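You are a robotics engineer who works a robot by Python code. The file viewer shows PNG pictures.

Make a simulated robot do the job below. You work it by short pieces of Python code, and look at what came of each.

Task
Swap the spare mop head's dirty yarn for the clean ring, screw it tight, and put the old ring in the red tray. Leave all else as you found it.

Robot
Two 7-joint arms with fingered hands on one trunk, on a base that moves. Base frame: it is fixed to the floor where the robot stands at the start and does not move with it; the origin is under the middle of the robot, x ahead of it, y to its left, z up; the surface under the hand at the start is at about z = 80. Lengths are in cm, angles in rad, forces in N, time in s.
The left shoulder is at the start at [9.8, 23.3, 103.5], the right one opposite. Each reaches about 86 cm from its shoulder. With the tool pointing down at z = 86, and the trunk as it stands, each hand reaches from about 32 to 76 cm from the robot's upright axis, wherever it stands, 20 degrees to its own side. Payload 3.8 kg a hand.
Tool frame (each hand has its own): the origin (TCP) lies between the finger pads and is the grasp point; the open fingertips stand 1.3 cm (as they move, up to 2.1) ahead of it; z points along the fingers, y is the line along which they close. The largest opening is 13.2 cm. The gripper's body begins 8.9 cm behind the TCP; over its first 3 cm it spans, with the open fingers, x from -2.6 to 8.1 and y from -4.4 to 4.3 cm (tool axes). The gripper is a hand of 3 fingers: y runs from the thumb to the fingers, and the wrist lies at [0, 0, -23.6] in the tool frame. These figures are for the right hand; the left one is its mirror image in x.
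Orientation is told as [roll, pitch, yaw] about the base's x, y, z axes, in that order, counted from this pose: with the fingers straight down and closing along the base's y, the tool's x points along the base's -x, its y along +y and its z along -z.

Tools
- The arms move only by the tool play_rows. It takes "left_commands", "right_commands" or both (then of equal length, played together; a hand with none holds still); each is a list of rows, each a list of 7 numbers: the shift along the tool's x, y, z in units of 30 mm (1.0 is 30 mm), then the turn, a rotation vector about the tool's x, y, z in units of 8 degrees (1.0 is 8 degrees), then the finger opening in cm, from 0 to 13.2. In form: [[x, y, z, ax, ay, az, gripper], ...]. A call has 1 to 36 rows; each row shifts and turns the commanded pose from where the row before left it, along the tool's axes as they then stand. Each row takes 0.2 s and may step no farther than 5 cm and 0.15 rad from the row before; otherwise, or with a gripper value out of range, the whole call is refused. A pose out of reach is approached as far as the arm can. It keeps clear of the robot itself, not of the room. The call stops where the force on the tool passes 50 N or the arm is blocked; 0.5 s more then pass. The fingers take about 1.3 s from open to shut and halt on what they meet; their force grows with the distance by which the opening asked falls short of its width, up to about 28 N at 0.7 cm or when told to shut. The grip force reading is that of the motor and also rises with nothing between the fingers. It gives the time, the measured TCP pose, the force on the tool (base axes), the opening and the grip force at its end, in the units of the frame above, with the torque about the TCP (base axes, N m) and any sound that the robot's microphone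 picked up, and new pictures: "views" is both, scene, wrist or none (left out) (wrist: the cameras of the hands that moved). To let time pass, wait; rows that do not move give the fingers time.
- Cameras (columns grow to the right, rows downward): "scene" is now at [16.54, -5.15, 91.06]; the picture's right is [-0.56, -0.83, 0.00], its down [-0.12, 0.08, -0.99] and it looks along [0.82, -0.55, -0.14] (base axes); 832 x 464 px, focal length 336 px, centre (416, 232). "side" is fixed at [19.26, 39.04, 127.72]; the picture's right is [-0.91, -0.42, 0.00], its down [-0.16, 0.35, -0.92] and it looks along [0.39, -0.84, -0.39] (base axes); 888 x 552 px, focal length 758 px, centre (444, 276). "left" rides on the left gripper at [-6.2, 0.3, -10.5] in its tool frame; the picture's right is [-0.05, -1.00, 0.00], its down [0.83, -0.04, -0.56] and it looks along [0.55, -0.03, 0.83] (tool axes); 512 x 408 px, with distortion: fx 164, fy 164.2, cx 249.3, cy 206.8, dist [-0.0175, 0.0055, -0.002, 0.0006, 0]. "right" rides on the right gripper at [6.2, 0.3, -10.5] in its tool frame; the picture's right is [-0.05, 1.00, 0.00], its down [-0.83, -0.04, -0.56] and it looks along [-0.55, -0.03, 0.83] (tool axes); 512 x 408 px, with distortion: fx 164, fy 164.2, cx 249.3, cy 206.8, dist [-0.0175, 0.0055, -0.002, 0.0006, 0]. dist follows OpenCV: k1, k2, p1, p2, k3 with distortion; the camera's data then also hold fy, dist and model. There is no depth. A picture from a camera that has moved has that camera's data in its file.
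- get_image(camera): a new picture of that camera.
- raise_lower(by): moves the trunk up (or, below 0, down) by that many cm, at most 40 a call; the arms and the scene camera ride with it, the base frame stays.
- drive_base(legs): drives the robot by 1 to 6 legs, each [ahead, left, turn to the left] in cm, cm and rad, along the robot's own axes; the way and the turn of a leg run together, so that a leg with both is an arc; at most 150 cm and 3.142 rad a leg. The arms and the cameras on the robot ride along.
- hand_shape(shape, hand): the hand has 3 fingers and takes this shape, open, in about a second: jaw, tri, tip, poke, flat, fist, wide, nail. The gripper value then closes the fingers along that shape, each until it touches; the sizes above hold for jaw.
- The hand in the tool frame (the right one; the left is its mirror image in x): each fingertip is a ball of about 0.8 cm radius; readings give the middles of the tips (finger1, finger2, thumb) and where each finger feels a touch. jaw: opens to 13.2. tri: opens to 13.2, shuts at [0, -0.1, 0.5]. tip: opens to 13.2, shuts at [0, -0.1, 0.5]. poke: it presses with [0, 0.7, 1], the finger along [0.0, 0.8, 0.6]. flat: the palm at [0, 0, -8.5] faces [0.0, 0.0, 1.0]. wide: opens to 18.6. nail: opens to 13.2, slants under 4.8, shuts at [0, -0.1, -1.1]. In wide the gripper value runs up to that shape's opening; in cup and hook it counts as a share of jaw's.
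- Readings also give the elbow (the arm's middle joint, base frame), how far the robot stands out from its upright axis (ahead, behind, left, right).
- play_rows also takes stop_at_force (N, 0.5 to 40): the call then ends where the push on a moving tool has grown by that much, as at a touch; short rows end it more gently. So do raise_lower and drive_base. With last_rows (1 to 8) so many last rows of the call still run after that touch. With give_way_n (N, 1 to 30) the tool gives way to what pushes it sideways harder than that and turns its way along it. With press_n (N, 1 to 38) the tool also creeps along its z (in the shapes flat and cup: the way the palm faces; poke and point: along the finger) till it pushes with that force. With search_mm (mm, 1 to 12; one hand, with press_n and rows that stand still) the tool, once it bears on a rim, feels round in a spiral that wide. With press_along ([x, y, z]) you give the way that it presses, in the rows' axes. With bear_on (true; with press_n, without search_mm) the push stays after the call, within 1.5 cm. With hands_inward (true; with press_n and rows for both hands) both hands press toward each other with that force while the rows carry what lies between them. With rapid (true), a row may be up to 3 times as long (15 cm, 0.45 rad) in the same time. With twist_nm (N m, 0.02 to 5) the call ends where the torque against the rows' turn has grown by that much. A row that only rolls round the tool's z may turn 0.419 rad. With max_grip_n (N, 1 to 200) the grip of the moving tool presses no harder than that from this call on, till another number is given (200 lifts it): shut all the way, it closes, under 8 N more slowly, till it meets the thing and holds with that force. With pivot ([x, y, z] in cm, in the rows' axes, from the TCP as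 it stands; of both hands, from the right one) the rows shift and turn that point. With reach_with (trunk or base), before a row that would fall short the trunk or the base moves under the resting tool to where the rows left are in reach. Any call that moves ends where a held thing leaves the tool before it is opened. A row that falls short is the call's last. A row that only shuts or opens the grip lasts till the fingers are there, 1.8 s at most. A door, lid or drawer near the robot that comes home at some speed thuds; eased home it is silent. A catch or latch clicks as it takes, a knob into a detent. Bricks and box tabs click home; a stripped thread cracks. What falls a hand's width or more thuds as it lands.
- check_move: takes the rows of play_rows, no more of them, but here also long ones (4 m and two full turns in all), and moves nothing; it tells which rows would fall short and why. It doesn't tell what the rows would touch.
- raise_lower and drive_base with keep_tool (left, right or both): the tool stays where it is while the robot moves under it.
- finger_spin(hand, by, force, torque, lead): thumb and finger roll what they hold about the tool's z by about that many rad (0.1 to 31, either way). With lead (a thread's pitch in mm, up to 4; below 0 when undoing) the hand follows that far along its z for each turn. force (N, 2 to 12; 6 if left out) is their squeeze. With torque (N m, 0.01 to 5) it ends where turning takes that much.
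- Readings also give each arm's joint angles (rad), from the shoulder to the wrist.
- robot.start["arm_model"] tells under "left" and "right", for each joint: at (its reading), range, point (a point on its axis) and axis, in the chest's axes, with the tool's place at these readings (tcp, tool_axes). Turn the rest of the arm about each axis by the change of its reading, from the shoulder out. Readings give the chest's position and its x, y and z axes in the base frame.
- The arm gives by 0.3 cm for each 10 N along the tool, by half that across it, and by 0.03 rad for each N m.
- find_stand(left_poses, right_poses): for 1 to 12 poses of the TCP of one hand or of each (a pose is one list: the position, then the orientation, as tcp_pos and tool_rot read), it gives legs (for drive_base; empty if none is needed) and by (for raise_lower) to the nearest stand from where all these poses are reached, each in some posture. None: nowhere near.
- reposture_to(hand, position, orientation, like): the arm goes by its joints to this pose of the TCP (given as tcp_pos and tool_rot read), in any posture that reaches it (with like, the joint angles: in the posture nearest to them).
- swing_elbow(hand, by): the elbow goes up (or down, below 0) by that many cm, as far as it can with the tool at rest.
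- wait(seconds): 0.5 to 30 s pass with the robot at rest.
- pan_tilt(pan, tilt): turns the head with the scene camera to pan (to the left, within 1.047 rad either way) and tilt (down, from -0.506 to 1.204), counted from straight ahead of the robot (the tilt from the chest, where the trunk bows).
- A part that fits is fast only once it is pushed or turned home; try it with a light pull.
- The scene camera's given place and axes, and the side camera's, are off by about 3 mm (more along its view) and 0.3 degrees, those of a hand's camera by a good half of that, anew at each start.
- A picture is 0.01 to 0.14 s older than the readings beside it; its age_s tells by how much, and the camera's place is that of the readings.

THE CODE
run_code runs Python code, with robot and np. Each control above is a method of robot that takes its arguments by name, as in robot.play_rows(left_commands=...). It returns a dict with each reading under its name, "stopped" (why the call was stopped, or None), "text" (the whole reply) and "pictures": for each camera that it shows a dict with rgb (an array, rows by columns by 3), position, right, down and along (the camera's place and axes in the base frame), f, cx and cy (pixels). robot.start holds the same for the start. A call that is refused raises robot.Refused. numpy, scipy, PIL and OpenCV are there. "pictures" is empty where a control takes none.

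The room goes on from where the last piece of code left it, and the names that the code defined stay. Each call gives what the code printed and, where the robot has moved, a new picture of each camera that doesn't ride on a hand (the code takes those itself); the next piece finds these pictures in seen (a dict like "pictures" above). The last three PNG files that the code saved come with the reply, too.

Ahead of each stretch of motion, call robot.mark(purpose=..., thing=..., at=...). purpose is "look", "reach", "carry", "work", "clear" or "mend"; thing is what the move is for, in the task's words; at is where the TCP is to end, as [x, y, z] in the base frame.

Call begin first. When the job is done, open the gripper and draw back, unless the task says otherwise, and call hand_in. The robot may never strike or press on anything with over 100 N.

Request:
begin()

```text
The code runs in /workdir/runs/start0.
time: 0.0
left_tcp_pos: [51.63, 0.64, 94.67]
left_tool_rot: [0.0, 0.002, 0.0]
left_force: [-1.7, 0.2, -0.5]
left_moment: [-0.02, 0.02, 0.01]
left_opening: 13.18
left_grasp_force: 0.2
left_shape: jaw
left_fingertips: [[-1.18, 7.39, 0.55], [1.17, 7.4, 0.5], [-0.01, -7.53, 0.33]]
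left_joint angles: [2.295, 0.738, -1.232, 1.477, -1.33, 1.758, -0.286]
left_elbow: [40.62, 27.82, 111.75]
right_tcp_pos: [40.6, -45.88, 94.97]
right_tool_rot: [0.0, 0.001, -0.001]
right_force: [-0.4, -0.1, -0.7]
right_moment: [-0.02, 0.0, 0.01]
right_opening: 13.2
right_grasp_force: 0.1
right_shape: jaw
right_fingertips: [[1.2, 7.41, 0.53], [-1.15, 7.43, 0.5], [0.0, -7.52, 0.46]]
right_joint angles: [0.33, 1.777, 0.63, 1.798, -1.306, 1.918, 2.014]
right_elbow: [14.43, -55.09, 107.49]
trunk travel left (down, up): [-32.5, 15.7]
robot x, y, heading: [0.24, 0.34, -0.001]
stands out: [60.5, 28.3, 34.2, 61.9]
chest position: [5.09, -0.03, 102.45]
chest axes: [[0.8578, 0.0, -0.514], [0.0, 1.0, 0.0], [0.514, 0.0, 0.8578]]
head pan, tilt: [-0.59, 0.141]
at 0 s; pictures: scene, side
```

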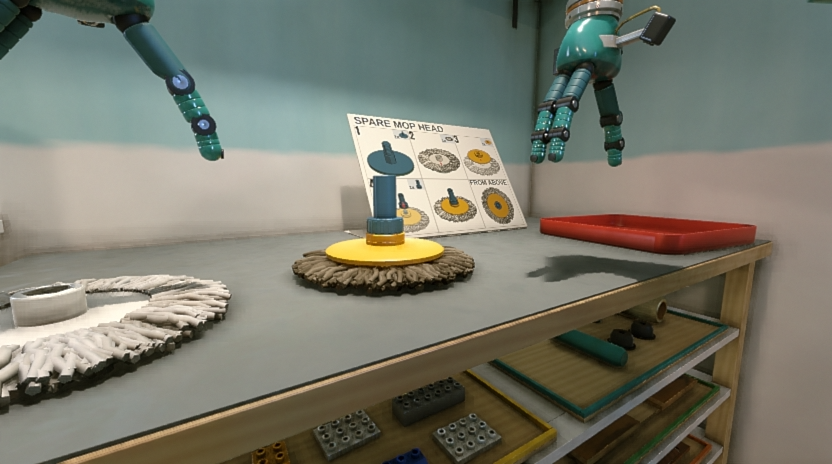

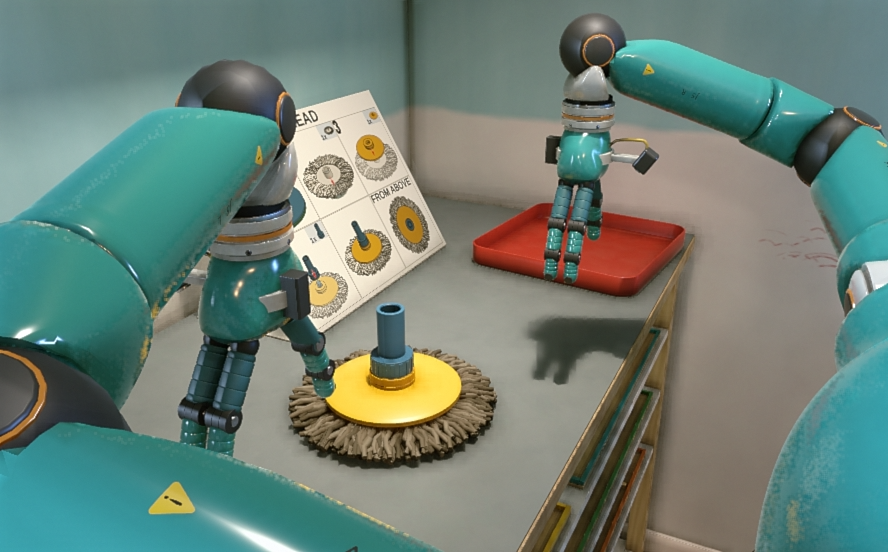

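```python
from PIL import Image
import cv2, json
print(robot.start.keys())
for k,v in robot.start['pictures'].items():
    print(k,{a:(b if a!='rgb' else b.shape) for a,b in v.items()})
P={}
for c in ['scene','side','left','right']:
    r=robot.get_image(camera=c)
    P[c]=r['pictures'][c]
    print(c,{a:(b if a!='rgb' else b.shape) for a,b in P[c].items()})
def crop(p,box,s,name):
    im=Image.fromarray(p['rgb'] if isinstance(p,dict) else p).crop(box)
    im=im.resize((int(im.width*s),int(im.height*s)),Image.LANCZOS); im.save(name)
crop(P['scene'],(330,100,540,245),6,'a.png')
crop(P['left'],(0,0,512,408),2,'b.png')
crop(P['right'],(0,0,512,408),2,'c.png')
print(robot.start['arm_model'])
```

```text
dict_keys(['stopped', 'text', 'time', 'left_tcp_pos', 'left_tool_rot', 'left_force', 'left_moment', 'left_opening', 'left_grasp_force', 'left_shape', 'left_fingertips', 'left_joint angles', 'left_elbow', 'right_tcp_pos', 'right_tool_rot', 'right_force', 'right_moment', 'right_opening', 'right_grasp_force', 'right_shape', 'right_fingertips', 'right_joint angles', 'right_elbow', 'trunk travel left (down, up)', 'robot x, y, heading', 'stands out', 'chest position', 'chest axes', 'head pan, tilt', 'pictures', 'arm_model'])
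scene {'position': array([16.54, -5.15, 91.06]), 'right': array([-0.5558, -0.8313,  0.    ]), 'down': array([-0.1175,  0.0786, -0.99  ]), 'along': array([ 0.823 , -0.5502, -0.1414]), 'f': 336.1, 'cx': 416.0, 'cy': 232.0, 'age_s': 0.039, 'rgb': (464, 832, 3)}
right {'position': array([ 34.32, -45.51, 105.51]), 'right': array([5.260e-02, 9.986e-01, 9.000e-04]), 'down': array([ 0.8302, -0.0443,  0.5557]), 'along': array([ 0.555 , -0.0284, -0.8313]), 'f': 164.0, 'cx': 249.3, 'cy': 206.8, 'fy': 164.2, 'dist': array([-0.0175,  0.0055, -0.002 ,  0.0006,  0.    ]), 'model': 'radial', 'age_s': 0.051, 'rgb': (408, 512, 3)}
left {'position': array([ 58.02,   0.97, 105.13]), 'right': array([ 5.330e-02, -9.986e-01, -6.000e-04]), 'down': array([-0.8302, -0.0446,  0.5557]), 'along': array([-0.5549, -0.0291, -0.8313]), 'f': 164.0, 'cx': 249.3, 'cy': 206.8, 'fy': 164.2, 'dist': array([-0.0175,  0.0055, -0.002 ,  0.0006,  0.    ]), 'model': 'radial', 'age_s': 0.039, 'rgb': (408, 512, 3)}
side {'position': array([ 19.26,  39.04, 127.72]), 'right': array([-0.9085, -0.4179,  0.    ]), 'down': array([-0.1623,  0.3528, -0.9215]), 'along': array([ 0.3851, -0.8372, -0.3883]), 'f': 758.3, 'cx': 444.0, 'cy': 276.0, 'age_s': 0.04, 'rgb': (552, 888, 3)}
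scene {'position': array([16.54, -5.15, 91.06]), 'right': array([-0.5558, -0.8313,  0.    ]), 'down': array([-0.1175,  0.0786, -0.99  ]), 'along': array([ 0.823 , -0.5502, -0.1414]), 'f': 336.1, 'cx': 416.0, 'cy': 232.0, 'age_s': 0.039, 'rgb': (464, 832, 3)}
side {'position': array([ 19.26,  39.04, 127.72]), 'right': array([-0.9085, -0.4179,  0.    ]), 'down': array([-0.1623,  0.3528, -0.9215]), 'along': array([ 0.3851, -0.8372, -0.3883]), 'f': 758.3, 'cx': 444.0, 'cy': 276.0, 'age_s': 0.04, 'rgb': (552, 888, 3)}
left {'position': array([ 58.02,   0.97, 105.13]), 'right': array([ 5.330e-02, -9.986e-01, -6.000e-04]), 'down': array([-0.8302, -0.0446,  0.5557]), 'along': array([-0.5549, -0.0291, -0.8313]), 'f': 164.0, 'cx': 249.3, 'cy': 206.8, 'fy': 164.2, 'dist': array([-0.0175,  0.0055, -0.002 ,  0.0006,  0.    ]), 'model': 'radial', 'age_s': 0.039, 'rgb': (408, 512, 3)}
right {'position': array([ 34.32, -45.51, 105.51]), 'right': array([5.260e-02, 9.986e-01, 9.000e-04]), 'down': array([ 0.8302, -0.0443,  0.5557]), 'along': array([ 0.555 , -0.0284, -0.8313]), 'f': 164.0, 'cx': 249.3, 'cy': 206.8, 'fy': 164.2, 'dist': array([-0.0175,  0.0055, -0.002 ,  0.0006,  0.    ]), 'model': 'radial', 'age_s': 0.051, 'rgb': (408, 512, 3)}
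{'left': {'at': [2.29441, 0.7381, -1.23238, 1.4762, -1.33064, 1.75755, -0.28676], 'range': [[-1.15192, 2.96706], [-0.40143, 2.56563], [-2.56563, 2.56563], [0.03491, 2.51327], [-2.86234, 2.86234], [-2.00713, 2.00713], [-3.00197, 3.00197]], 'point': [[2.0, 17.39, 0.0], [3.53, 23.29, 3.24], [10.09, 25.49, 9.99], [25.65, 27.78, 26.45], [28.99, 19.75, 31.33], [31.91, 0.68, 37.46], [34.73, 0.68, 32.74]], 'axis': [[0.0, -0.9553, -0.2955], [-0.662, -0.2215, 0.716], [-0.6787, -0.2281, -0.6981], [0.73, -0.1058, -0.6752], [-0.1439, 0.942, -0.3031], [0.8226, 0.2841, 0.4926], [-0.5139, 0.0005, 0.8579]], 'slides': [False, False, False, False, False, False, False], 'tcp': [44.05, 0.67, 17.19], 'tool_axes': [[-0.8579, -0.0013, -0.5139], [-0.0009, 1.0, -0.0011], [0.5139, -0.0005, -0.8579]]}, 'right': {'at': [0.32969, 1.77709, 0.62971, 1.79734, -1.30481, 1.91829, 2.01481], 'range': [[-1.15192, 2.96706], [-0.40143, 2.56563], [-2.56563, 2.56563], [0.03491, 2.51327], [-2.86234, 2.86234], [-2.00713, 2.00713], [-3.00197, 3.00197]], 'point': [[2.0, -17.39, 0.0], [2.66, -24.26, 0.1], [2.95, -33.71, 2.13], [5.34, -55.21, 9.22], [11.08, -54.06, 17.29], [22.27, -45.9, 32.04], [25.1, -45.9, 27.33]], 'axis': [[0.0, -0.9553, 0.2955], [-0.9461, -0.0957, -0.3093], [0.0303, -0.9773, 0.2097], [-0.8177, 0.0964, 0.5674], [0.5533, 0.4034, 0.7288], [-0.368, 0.9033, -0.2206], [0.5142, 0.0, -0.8577]], 'slides': [False, False, False, False, False, False, False], 'tcp': [34.43, -45.9, 11.77], 'tool_axes': [[-0.8577, 0.0006, -0.5142], [0.0005, 1.0, 0.0003], [0.5142, 0.0, -0.8577]]}}
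at 0 s; pictures: a.png, b.png, c.png
```

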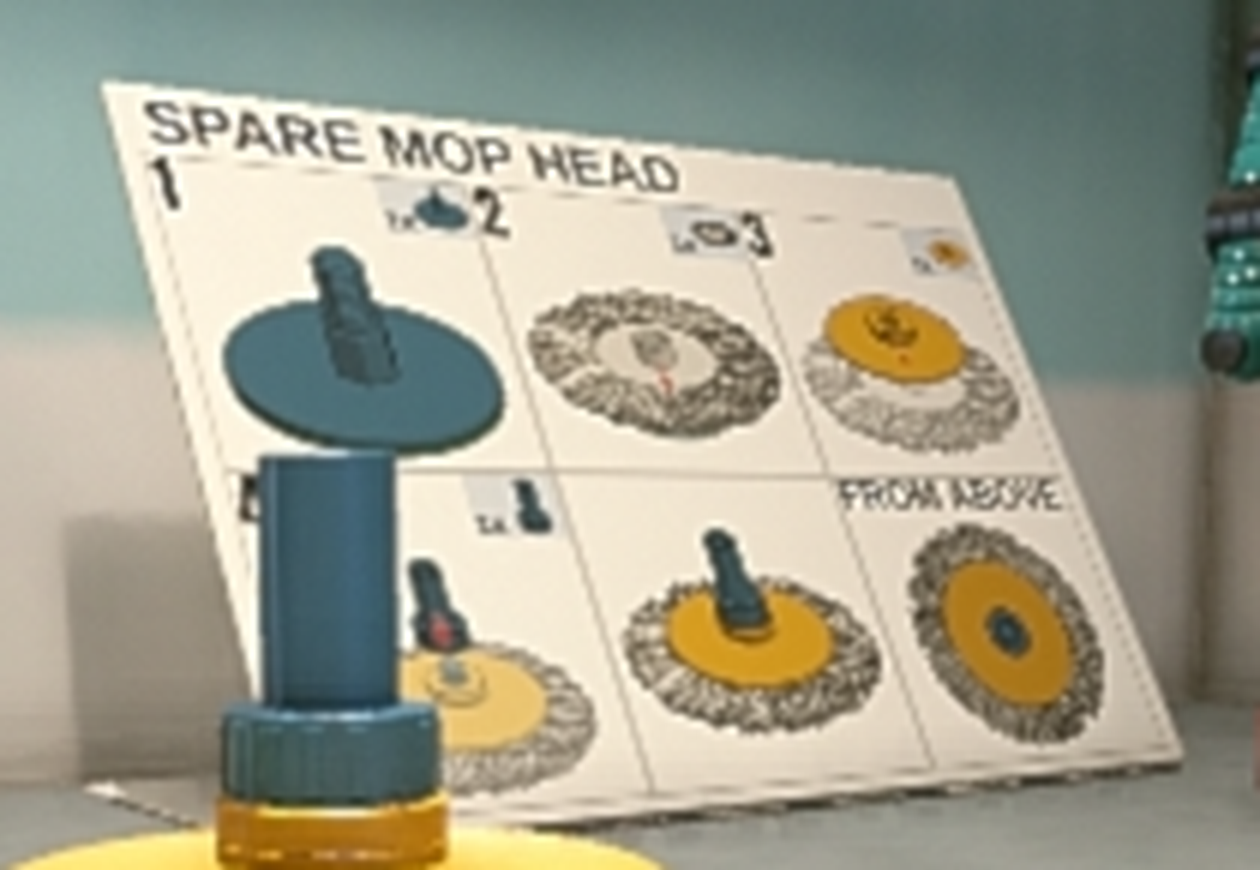

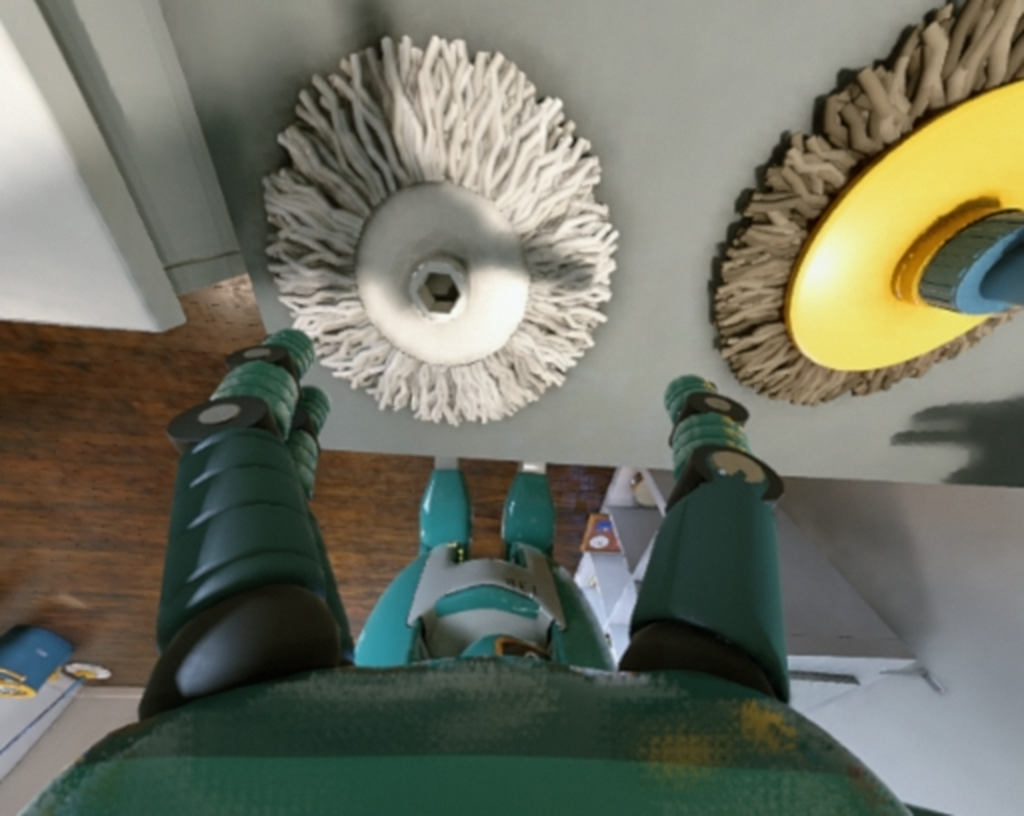

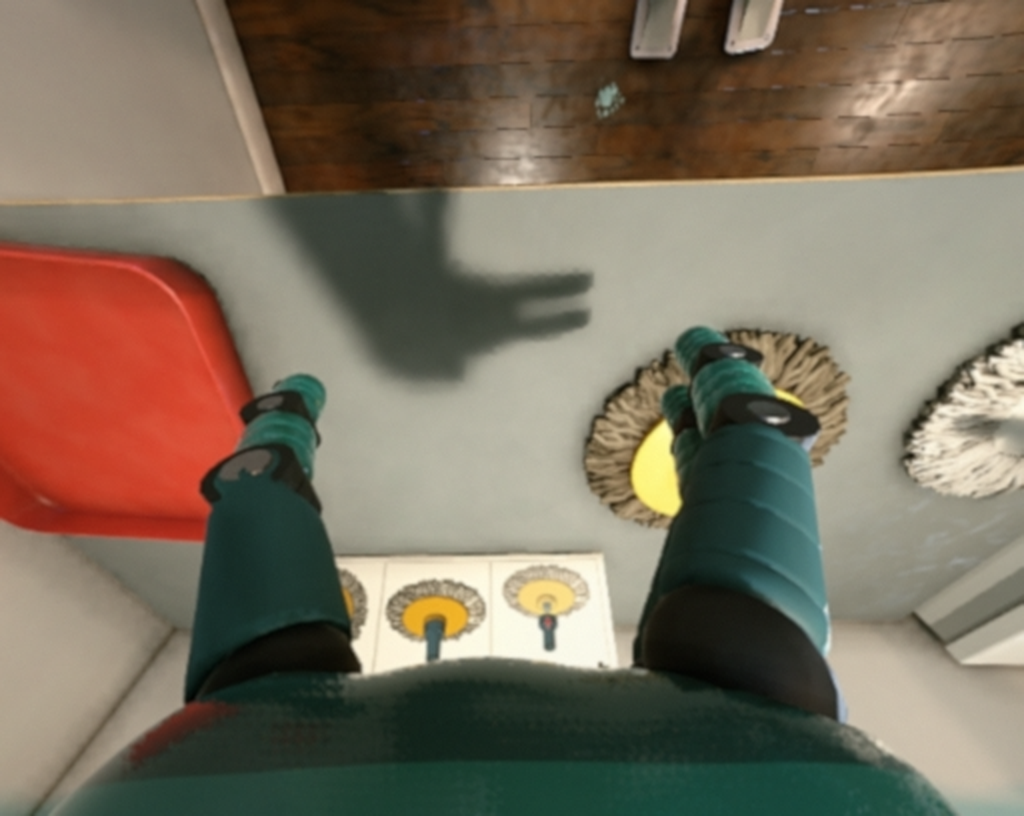

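```python
def avg(c,n=6):
    ps=[robot.get_image(camera=c)['pictures'][c] for i in range(n)]
    p=dict(ps[0]); p['rgb']=np.mean([q['rgb'].astype(float) for q in ps],0).round().astype(np.uint8)
    return p
for c in ['scene','side','left','right']: P[c]=avg(c)
crop(P['side'],(280,80,460,345),4.5,'a.png')
crop(P['side'],(280,290,510,480),5,'b.png')
crop(P['scene'],(280,160,490,310),6,'c.png')
```

```text
at 0 s; pictures: a.png, b.png, c.png
```

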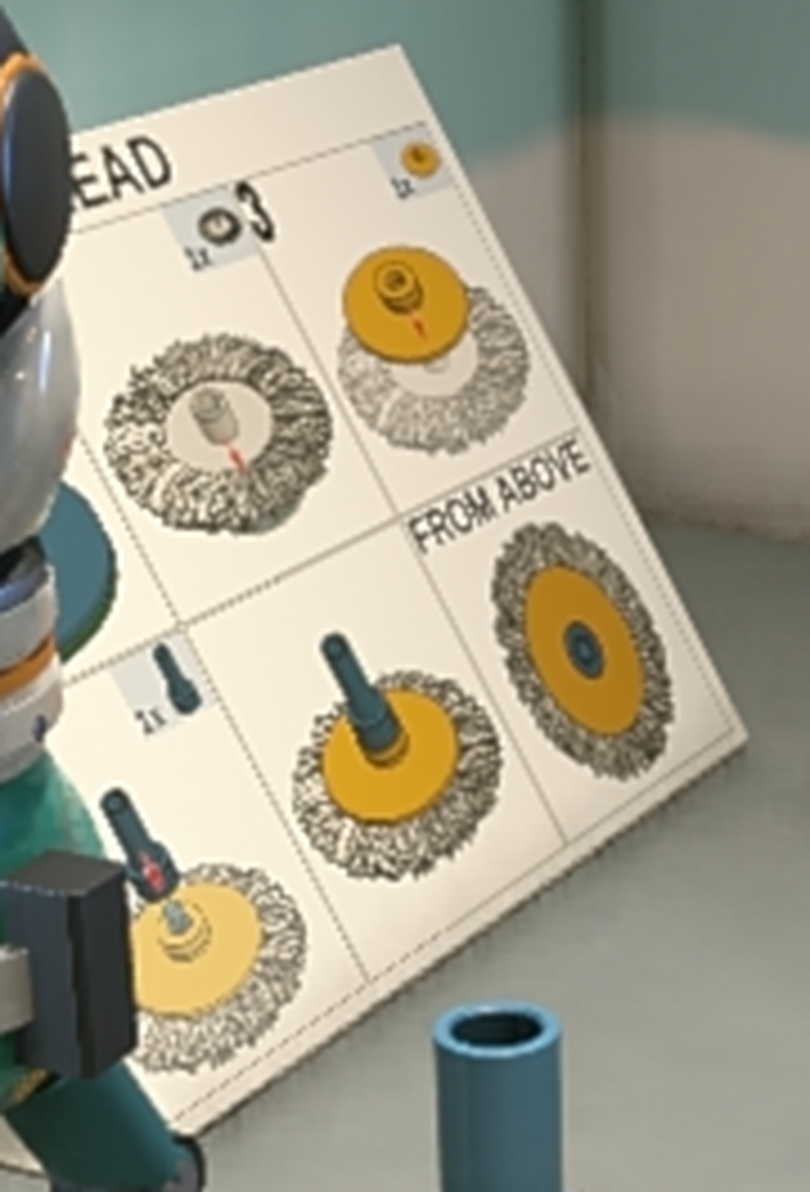

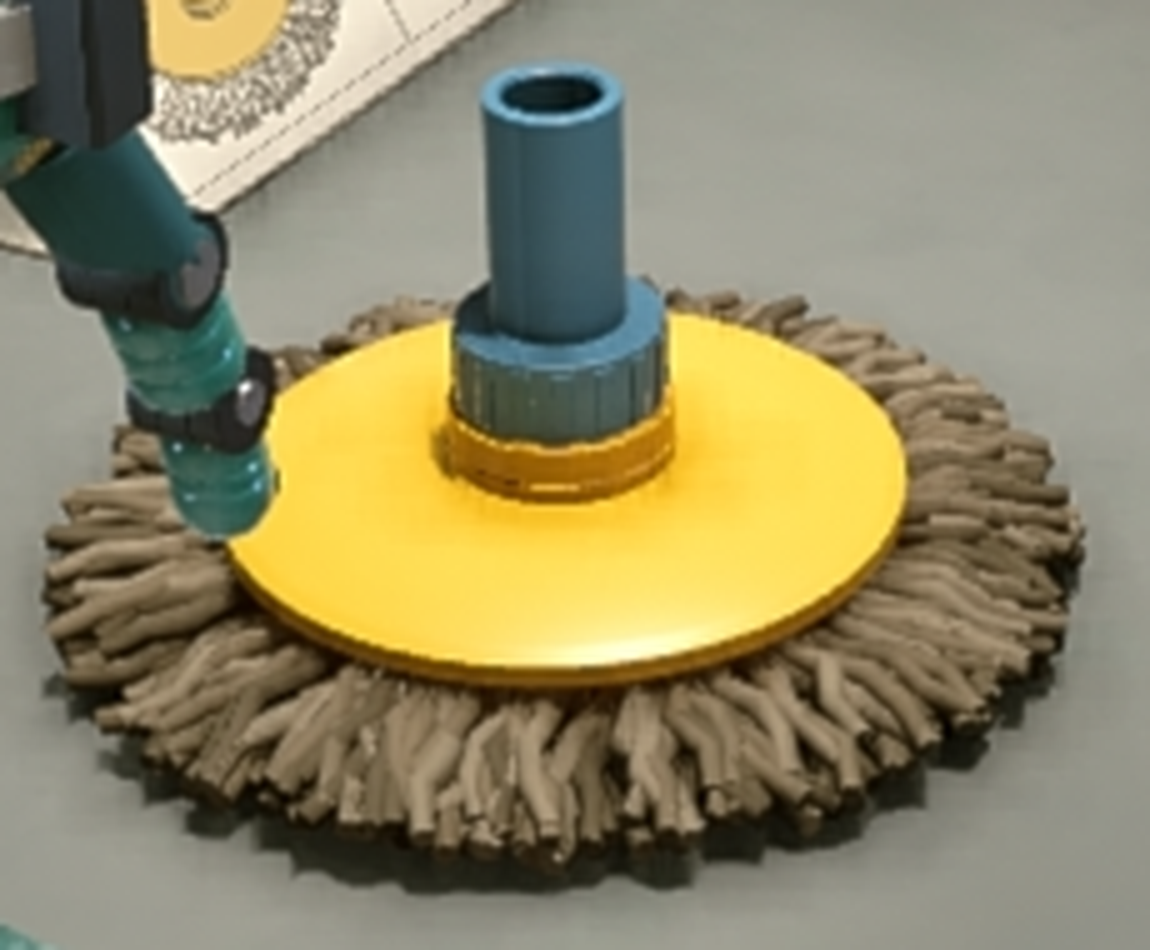

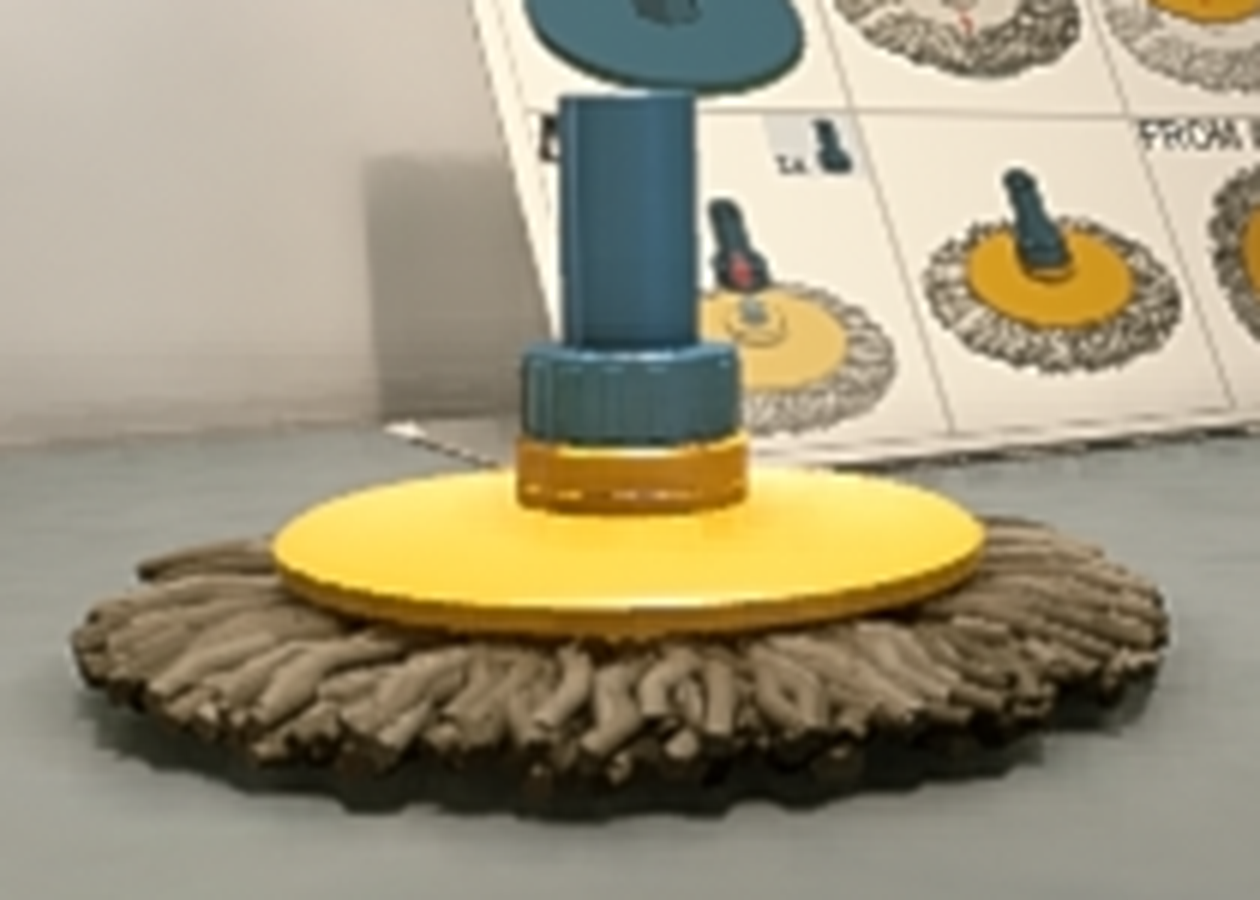

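```python
crop(P['scene'],(0,250,250,420),5,'a.png')
crop(P['left'],(170,85,280,195),9,'b.png')
crop(P['left'],(340,0,512,220),5,'c.png')
```

```text
at 0 s; pictures: a.png, b.png, c.png
```

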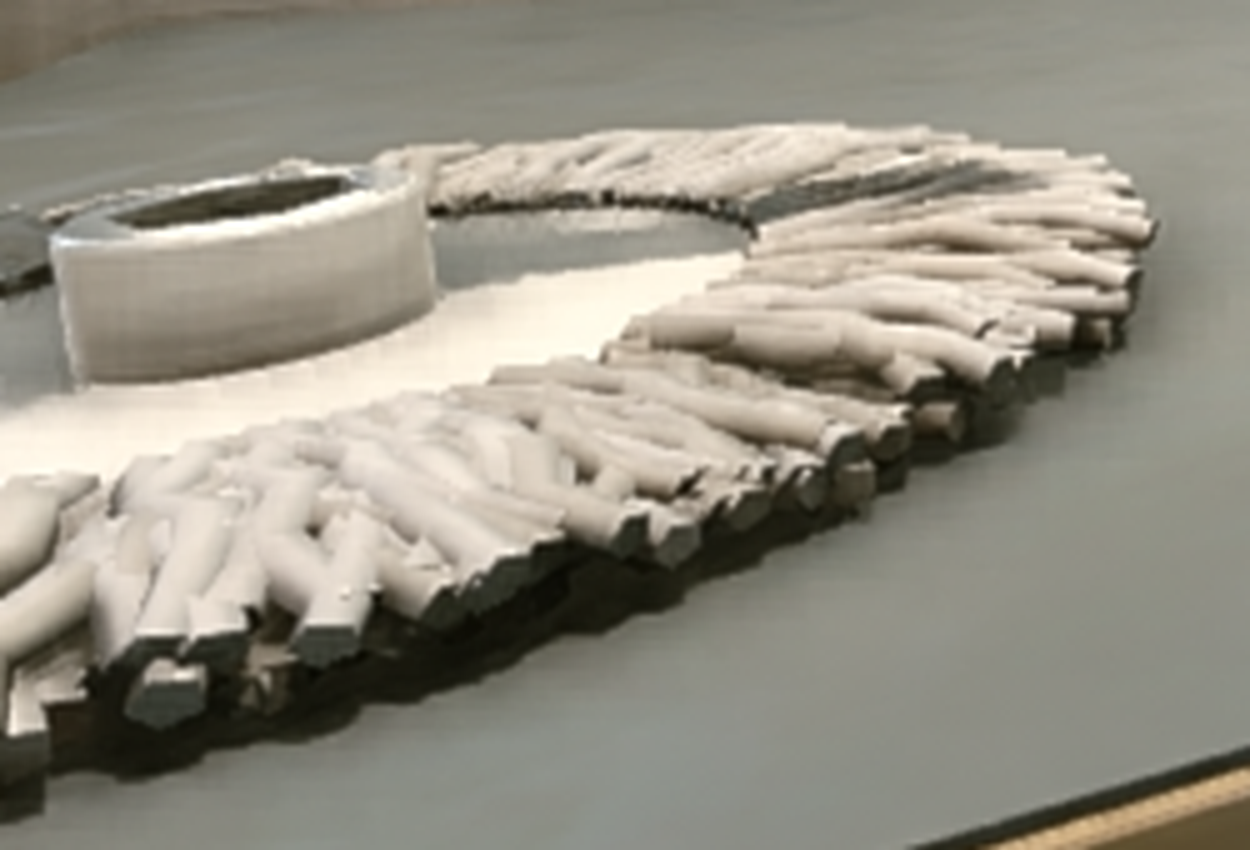

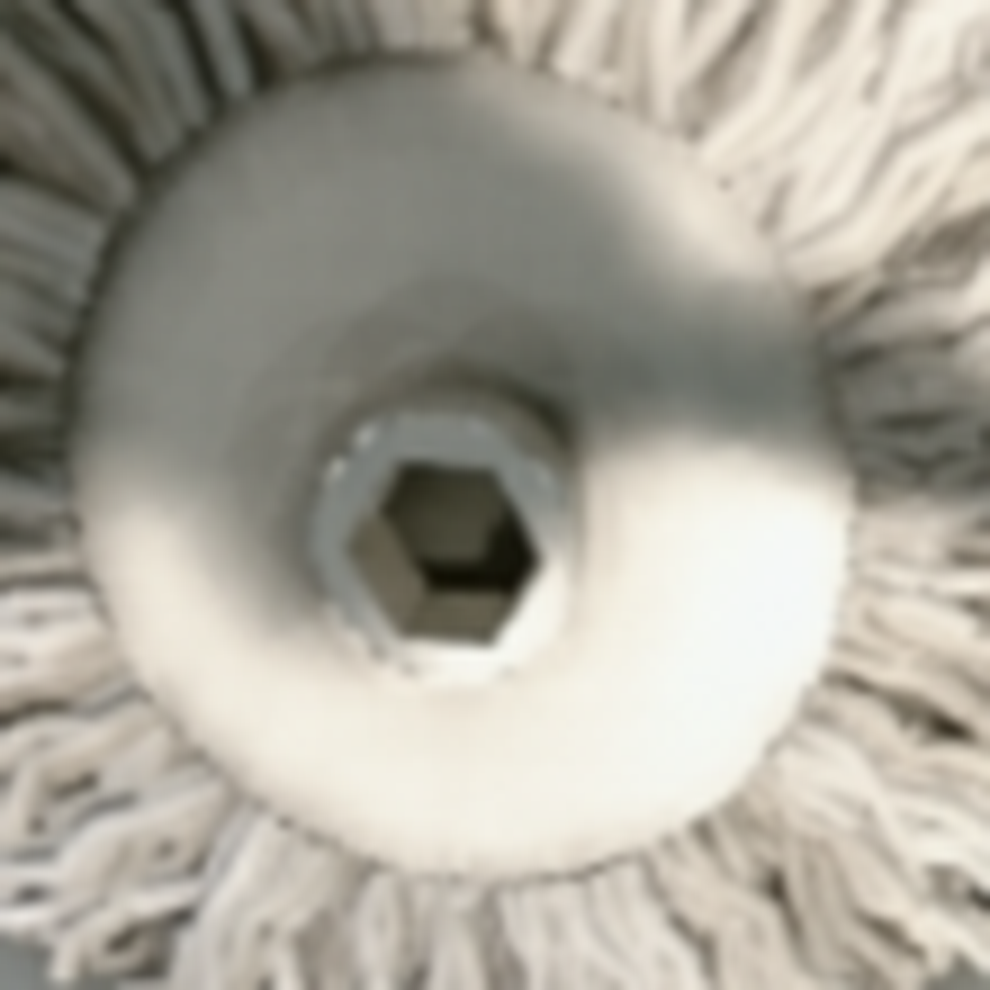

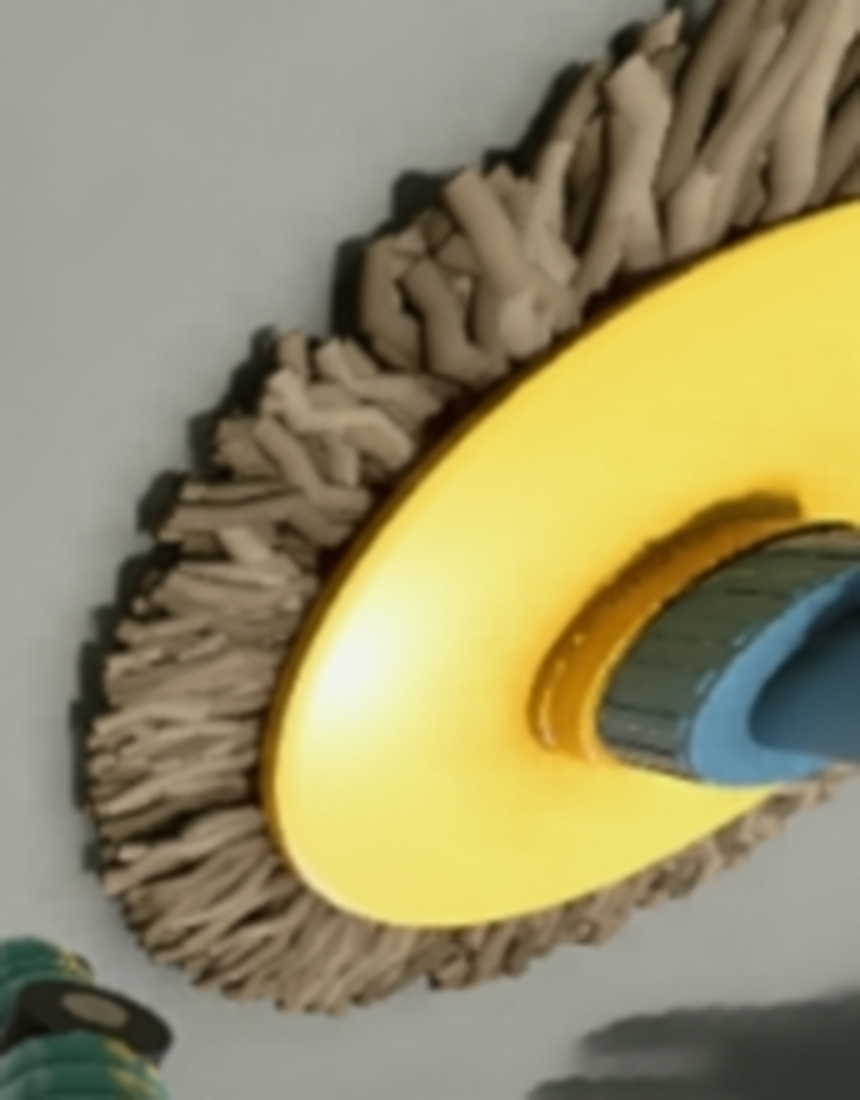

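```python
from scipy.spatial.transform import Rotation as Rot
from scipy.optimize import least_squares
np.set_printoptions(precision=3,suppress=True)
def ray(p,u,v):
    if 'dist' in p:
        K=np.array([[p['f'],0,p['cx']],[0,p['fy'],p['cy']],[0,0,1]])
        x,y=cv2.undistortPoints(np.array([[[u,v]]],float),K,np.array(p['dist'],float))[0,0]
    else: x,y=(u-p['cx'])/p['f'],(v-p['cy'])/p['f']
    d=p['along']+x*p['right']+y*p['down']
    return np.array(p['position'],float),d/np.linalg.norm(d)
def onz(p,u,v,z):
    o,d=ray(p,u,v); return o+d*(z-o[2])/d[2]
def tri(*obs):
    A=np.zeros((3,3));b=np.zeros(3);rs=[]
    for p,u,v in obs:
        o,d=ray(p,u,v);M=np.eye(3)-np.outer(d,d);A+=M;b+=M@o;rs.append((o,M))
    X=np.linalg.solve(A,b); return X,[round(float(np.linalg.norm(M@(X-o))),2) for o,M in rs]
def proj(p,X):
    X=np.atleast_2d(X)-p['position']
    c=np.stack([X@p['right'],X@p['down'],X@p['along']],1)
    x,y=c[:,0]/c[:,2],c[:,1]/c[:,2]
    if 'dist' in p:
        k1,k2,p1,p2,k3=p['dist'];r2=x*x+y*y;f=1+k1*r2+k2*r2*r2+k3*r2**3
        x,y=x*f+2*p1*x*y+p2*(r2+2*x*x),y*f+p1*(r2+2*y*y)+2*p2*x*y
        return np.stack([p['f']*x+p['cx'],p['fy']*y+p['cy']],1)
    return np.stack([p['f']*x+p['cx'],p['f']*y+p['cy']],1)
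def circ(c,r,z,n=90):
    t=np.linspace(0,2*np.pi,n+1);return np.stack([c[0]+r*np.cos(t),c[1]+r*np.sin(t),np.full_like(t,z)],1)
from PIL import ImageDraw
def over(p,box,s,curves,name,pts=None):
    im=Image.fromarray(p['rgb']).crop(box); im=im.resize((int(im.width*s),int(im.height*s)),Image.LANCZOS)
    d=ImageDraw.Draw(im); cols=['red','lime','cyan','magenta','white','blue','orange']
    for i,c in enumerate(curves):
        uv=(proj(p,c)-np.array(box[:2]))*s
        if len(uv)==1:
            u,v=uv[0]; d.line([u-6,v,u+6,v],fill=cols[i%7]); d.line([u,v-6,u,v+6],fill=cols[i%7])
        else: d.line([tuple(q) for q in uv],fill=cols[i%7],width=1)
    im.save(name)
S0=dict(P)
sc,sd,lf,rt=P['scene'],P['side'],P['left'],P['right']
top=tri((sc,280+627/6,160+95/6),(sd,280+553/5,290+93/5));print('top',top)
disc=tri((sc,280+630/6,160+540/6),(sd,280+563/5,290+487/5));print('disc',disc)
hub=tri((sc,238/5,250+203/5),(lf,170+441/9,85+552/9));print('hub',hub)
for pt in [(541,232),(757,240),(660,253),(620,216)]: print(onz(sc,*pt,80))
for pt in [(473,262),(625,297),(684,250),(540,212)]: print(onz(sd,*pt,80))
```

```text
top (array([ 55.93 , -26.592,  92.188]), [0.09, 0.09])
disc (array([ 55.899, -26.486,  82.3  ]), [0.08, 0.08])
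hub (array([52.539,  4.522, 83.072]), [0.12, 0.12])
[ 64.745 -72.368  80.   ]
[ 33.724 -98.459  80.   ]
[ 38.967 -67.66   80.   ]
[  74.173 -129.336   80.   ]
[ 64.675 -71.453  80.   ]
[ 38.143 -67.879  80.   ]
[ 33.056 -92.273  80.   ]
[  62.87  -102.323   80.   ]
at 0 s; pictures: none, as the robot has not moved
```

```python
M=np.array([55.9,-26.55])
cur=[circ(M,1.42,92.2),circ(M,2.3,86.9),circ(M,2.3,84.9),circ(M,2.4,83.5),circ(M,7.3,82.6),circ(M,7.3,82.1),circ(M,11.3,80.7)]
over(sc,(280,160,490,310),6,cur,'a.png')
over(sd,(280,290,510,480),5,cur,'b.png')
H=np.array([52.54,4.52])
cur2=[circ(H,1.9,83.07),circ(H,1.9,81.4),circ(H,5.7,81.4),circ(H,11.3,80.7)]
over(sc,(0,250,250,420),5,cur2,'c.png')
```

```text
at 0 s; pictures: a.png, b.png, c.png
```

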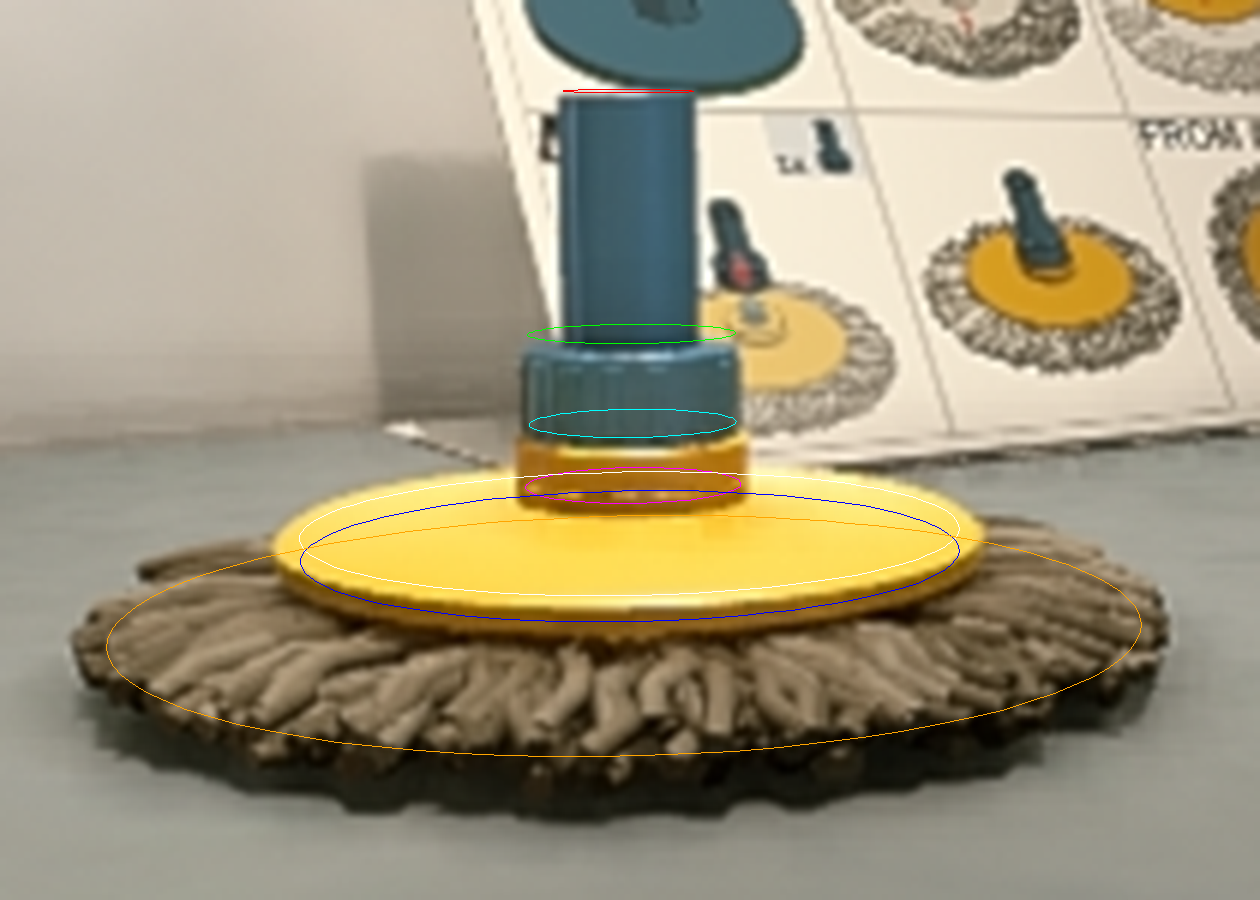

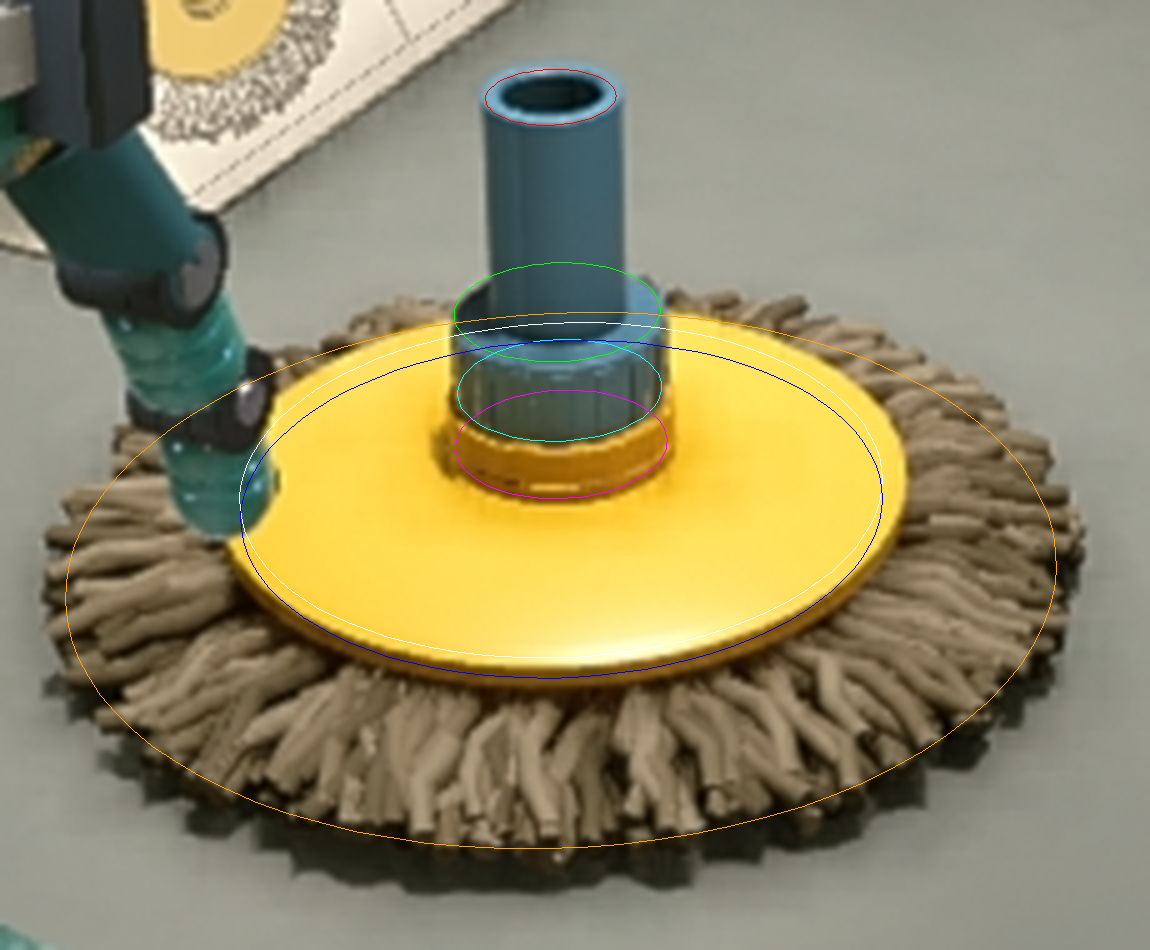

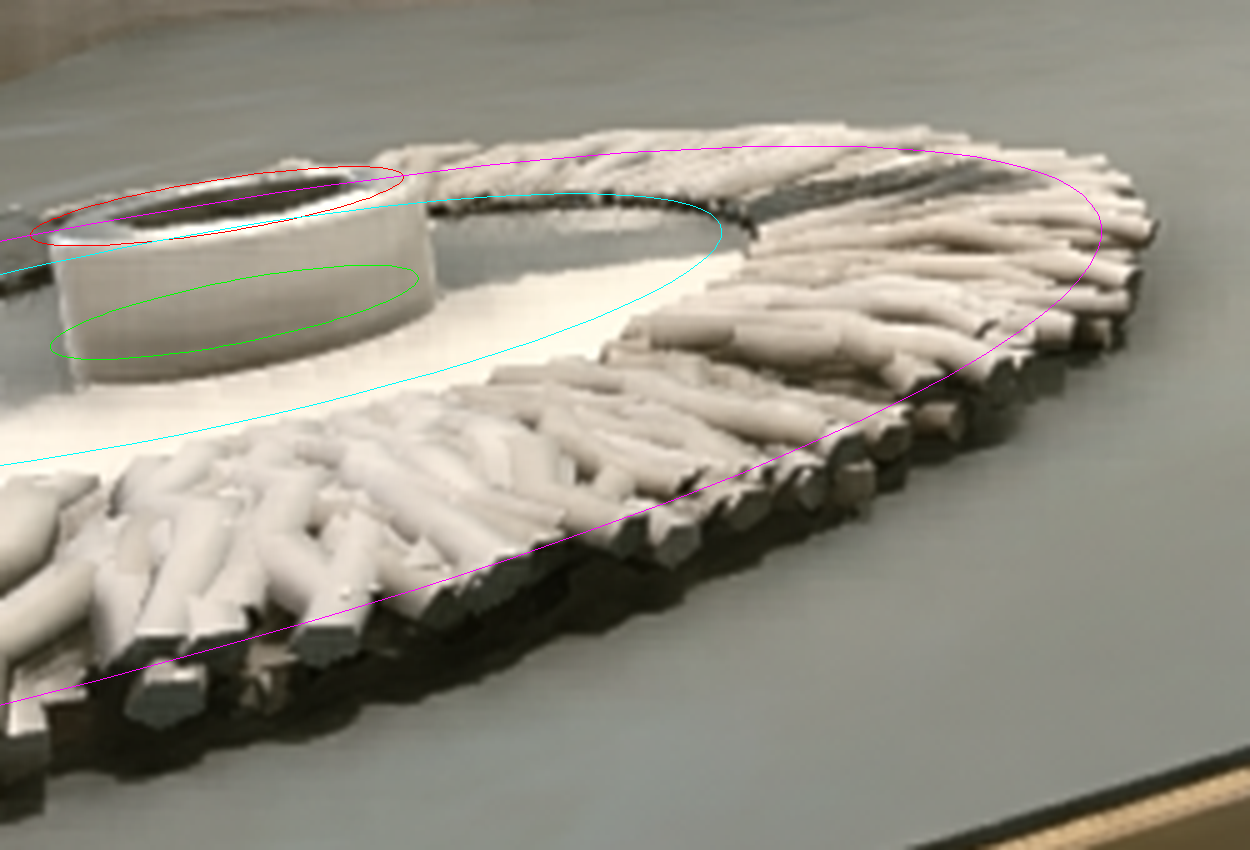

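```python
sc_c=np.array([(330+102/6,100+82/6),(330+955/6,100+178/6),(330+1185/6,100+762/6)])
TR=tri((sc,*sc_c[1]),(sd,280+400/4.5,80+45/4.5));BR=tri((sc,*sc_c[2]),(sd,280+747/4.5,80+738/4.5));print(TR,BR)
BL=onz(rt,603/2,553/2,BR[0][2]);print(BL)
TR=TR[0];BR=BR[0]
n=np.cross(TR-BR,BL-BR);n/=np.linalg.norm(n)
o,d=ray(sc,*sc_c[0]);TL=o+d*((BR-o)@n)/(d@n);print(TL)
def rect(p,O,U,V,w,h):
    uu,vv=np.meshgrid(np.linspace(0,1,w),np.linspace(0,1,h))
    X=O+uu.reshape(-1,1)*U+vv.reshape(-1,1)*V
    uv=proj(p,X).reshape(h,w,2).astype(np.float32)-0.5
    return cv2.remap(p['rgb'],uv[...,0],uv[...,1],cv2.INTER_CUBIC)
W=np.linalg.norm(TR-TL);Hh=np.linalg.norm(BR-TR);print(W,Hh)
Image.fromarray(rect(sc,TL,TR-TL,BR-TR,int(W*45),int(Hh*45))).save('a.png')
# top-down maps
def topdown(p,x0,x1,y0,y1,z,s):
    return rect(p,np.array([x1,y1,z]),np.array([0,y0-y1,0]),np.array([x0-x1,0,0]),int((y1-y0)*s),int((x1-x0)*s))
Image.fromarray(topdown(sd,25,95,-105,5,80,10)).save('b.png')
Image.fromarray(topdown(rt,25,95,-105,5,80,10)).save('c.png')
```

```text
(array([ 87.152, -77.37 , 106.343]), [0.04, 0.04]) (array([ 72.437, -77.383,  80.017]), [0.03, 0.03])
[ 74.134 -33.816  80.017]
[ 88.803 -35.224 106.359]
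42.178855765584 30.158733253906977
at 0 s; pictures: a.png, b.png, c.png
```

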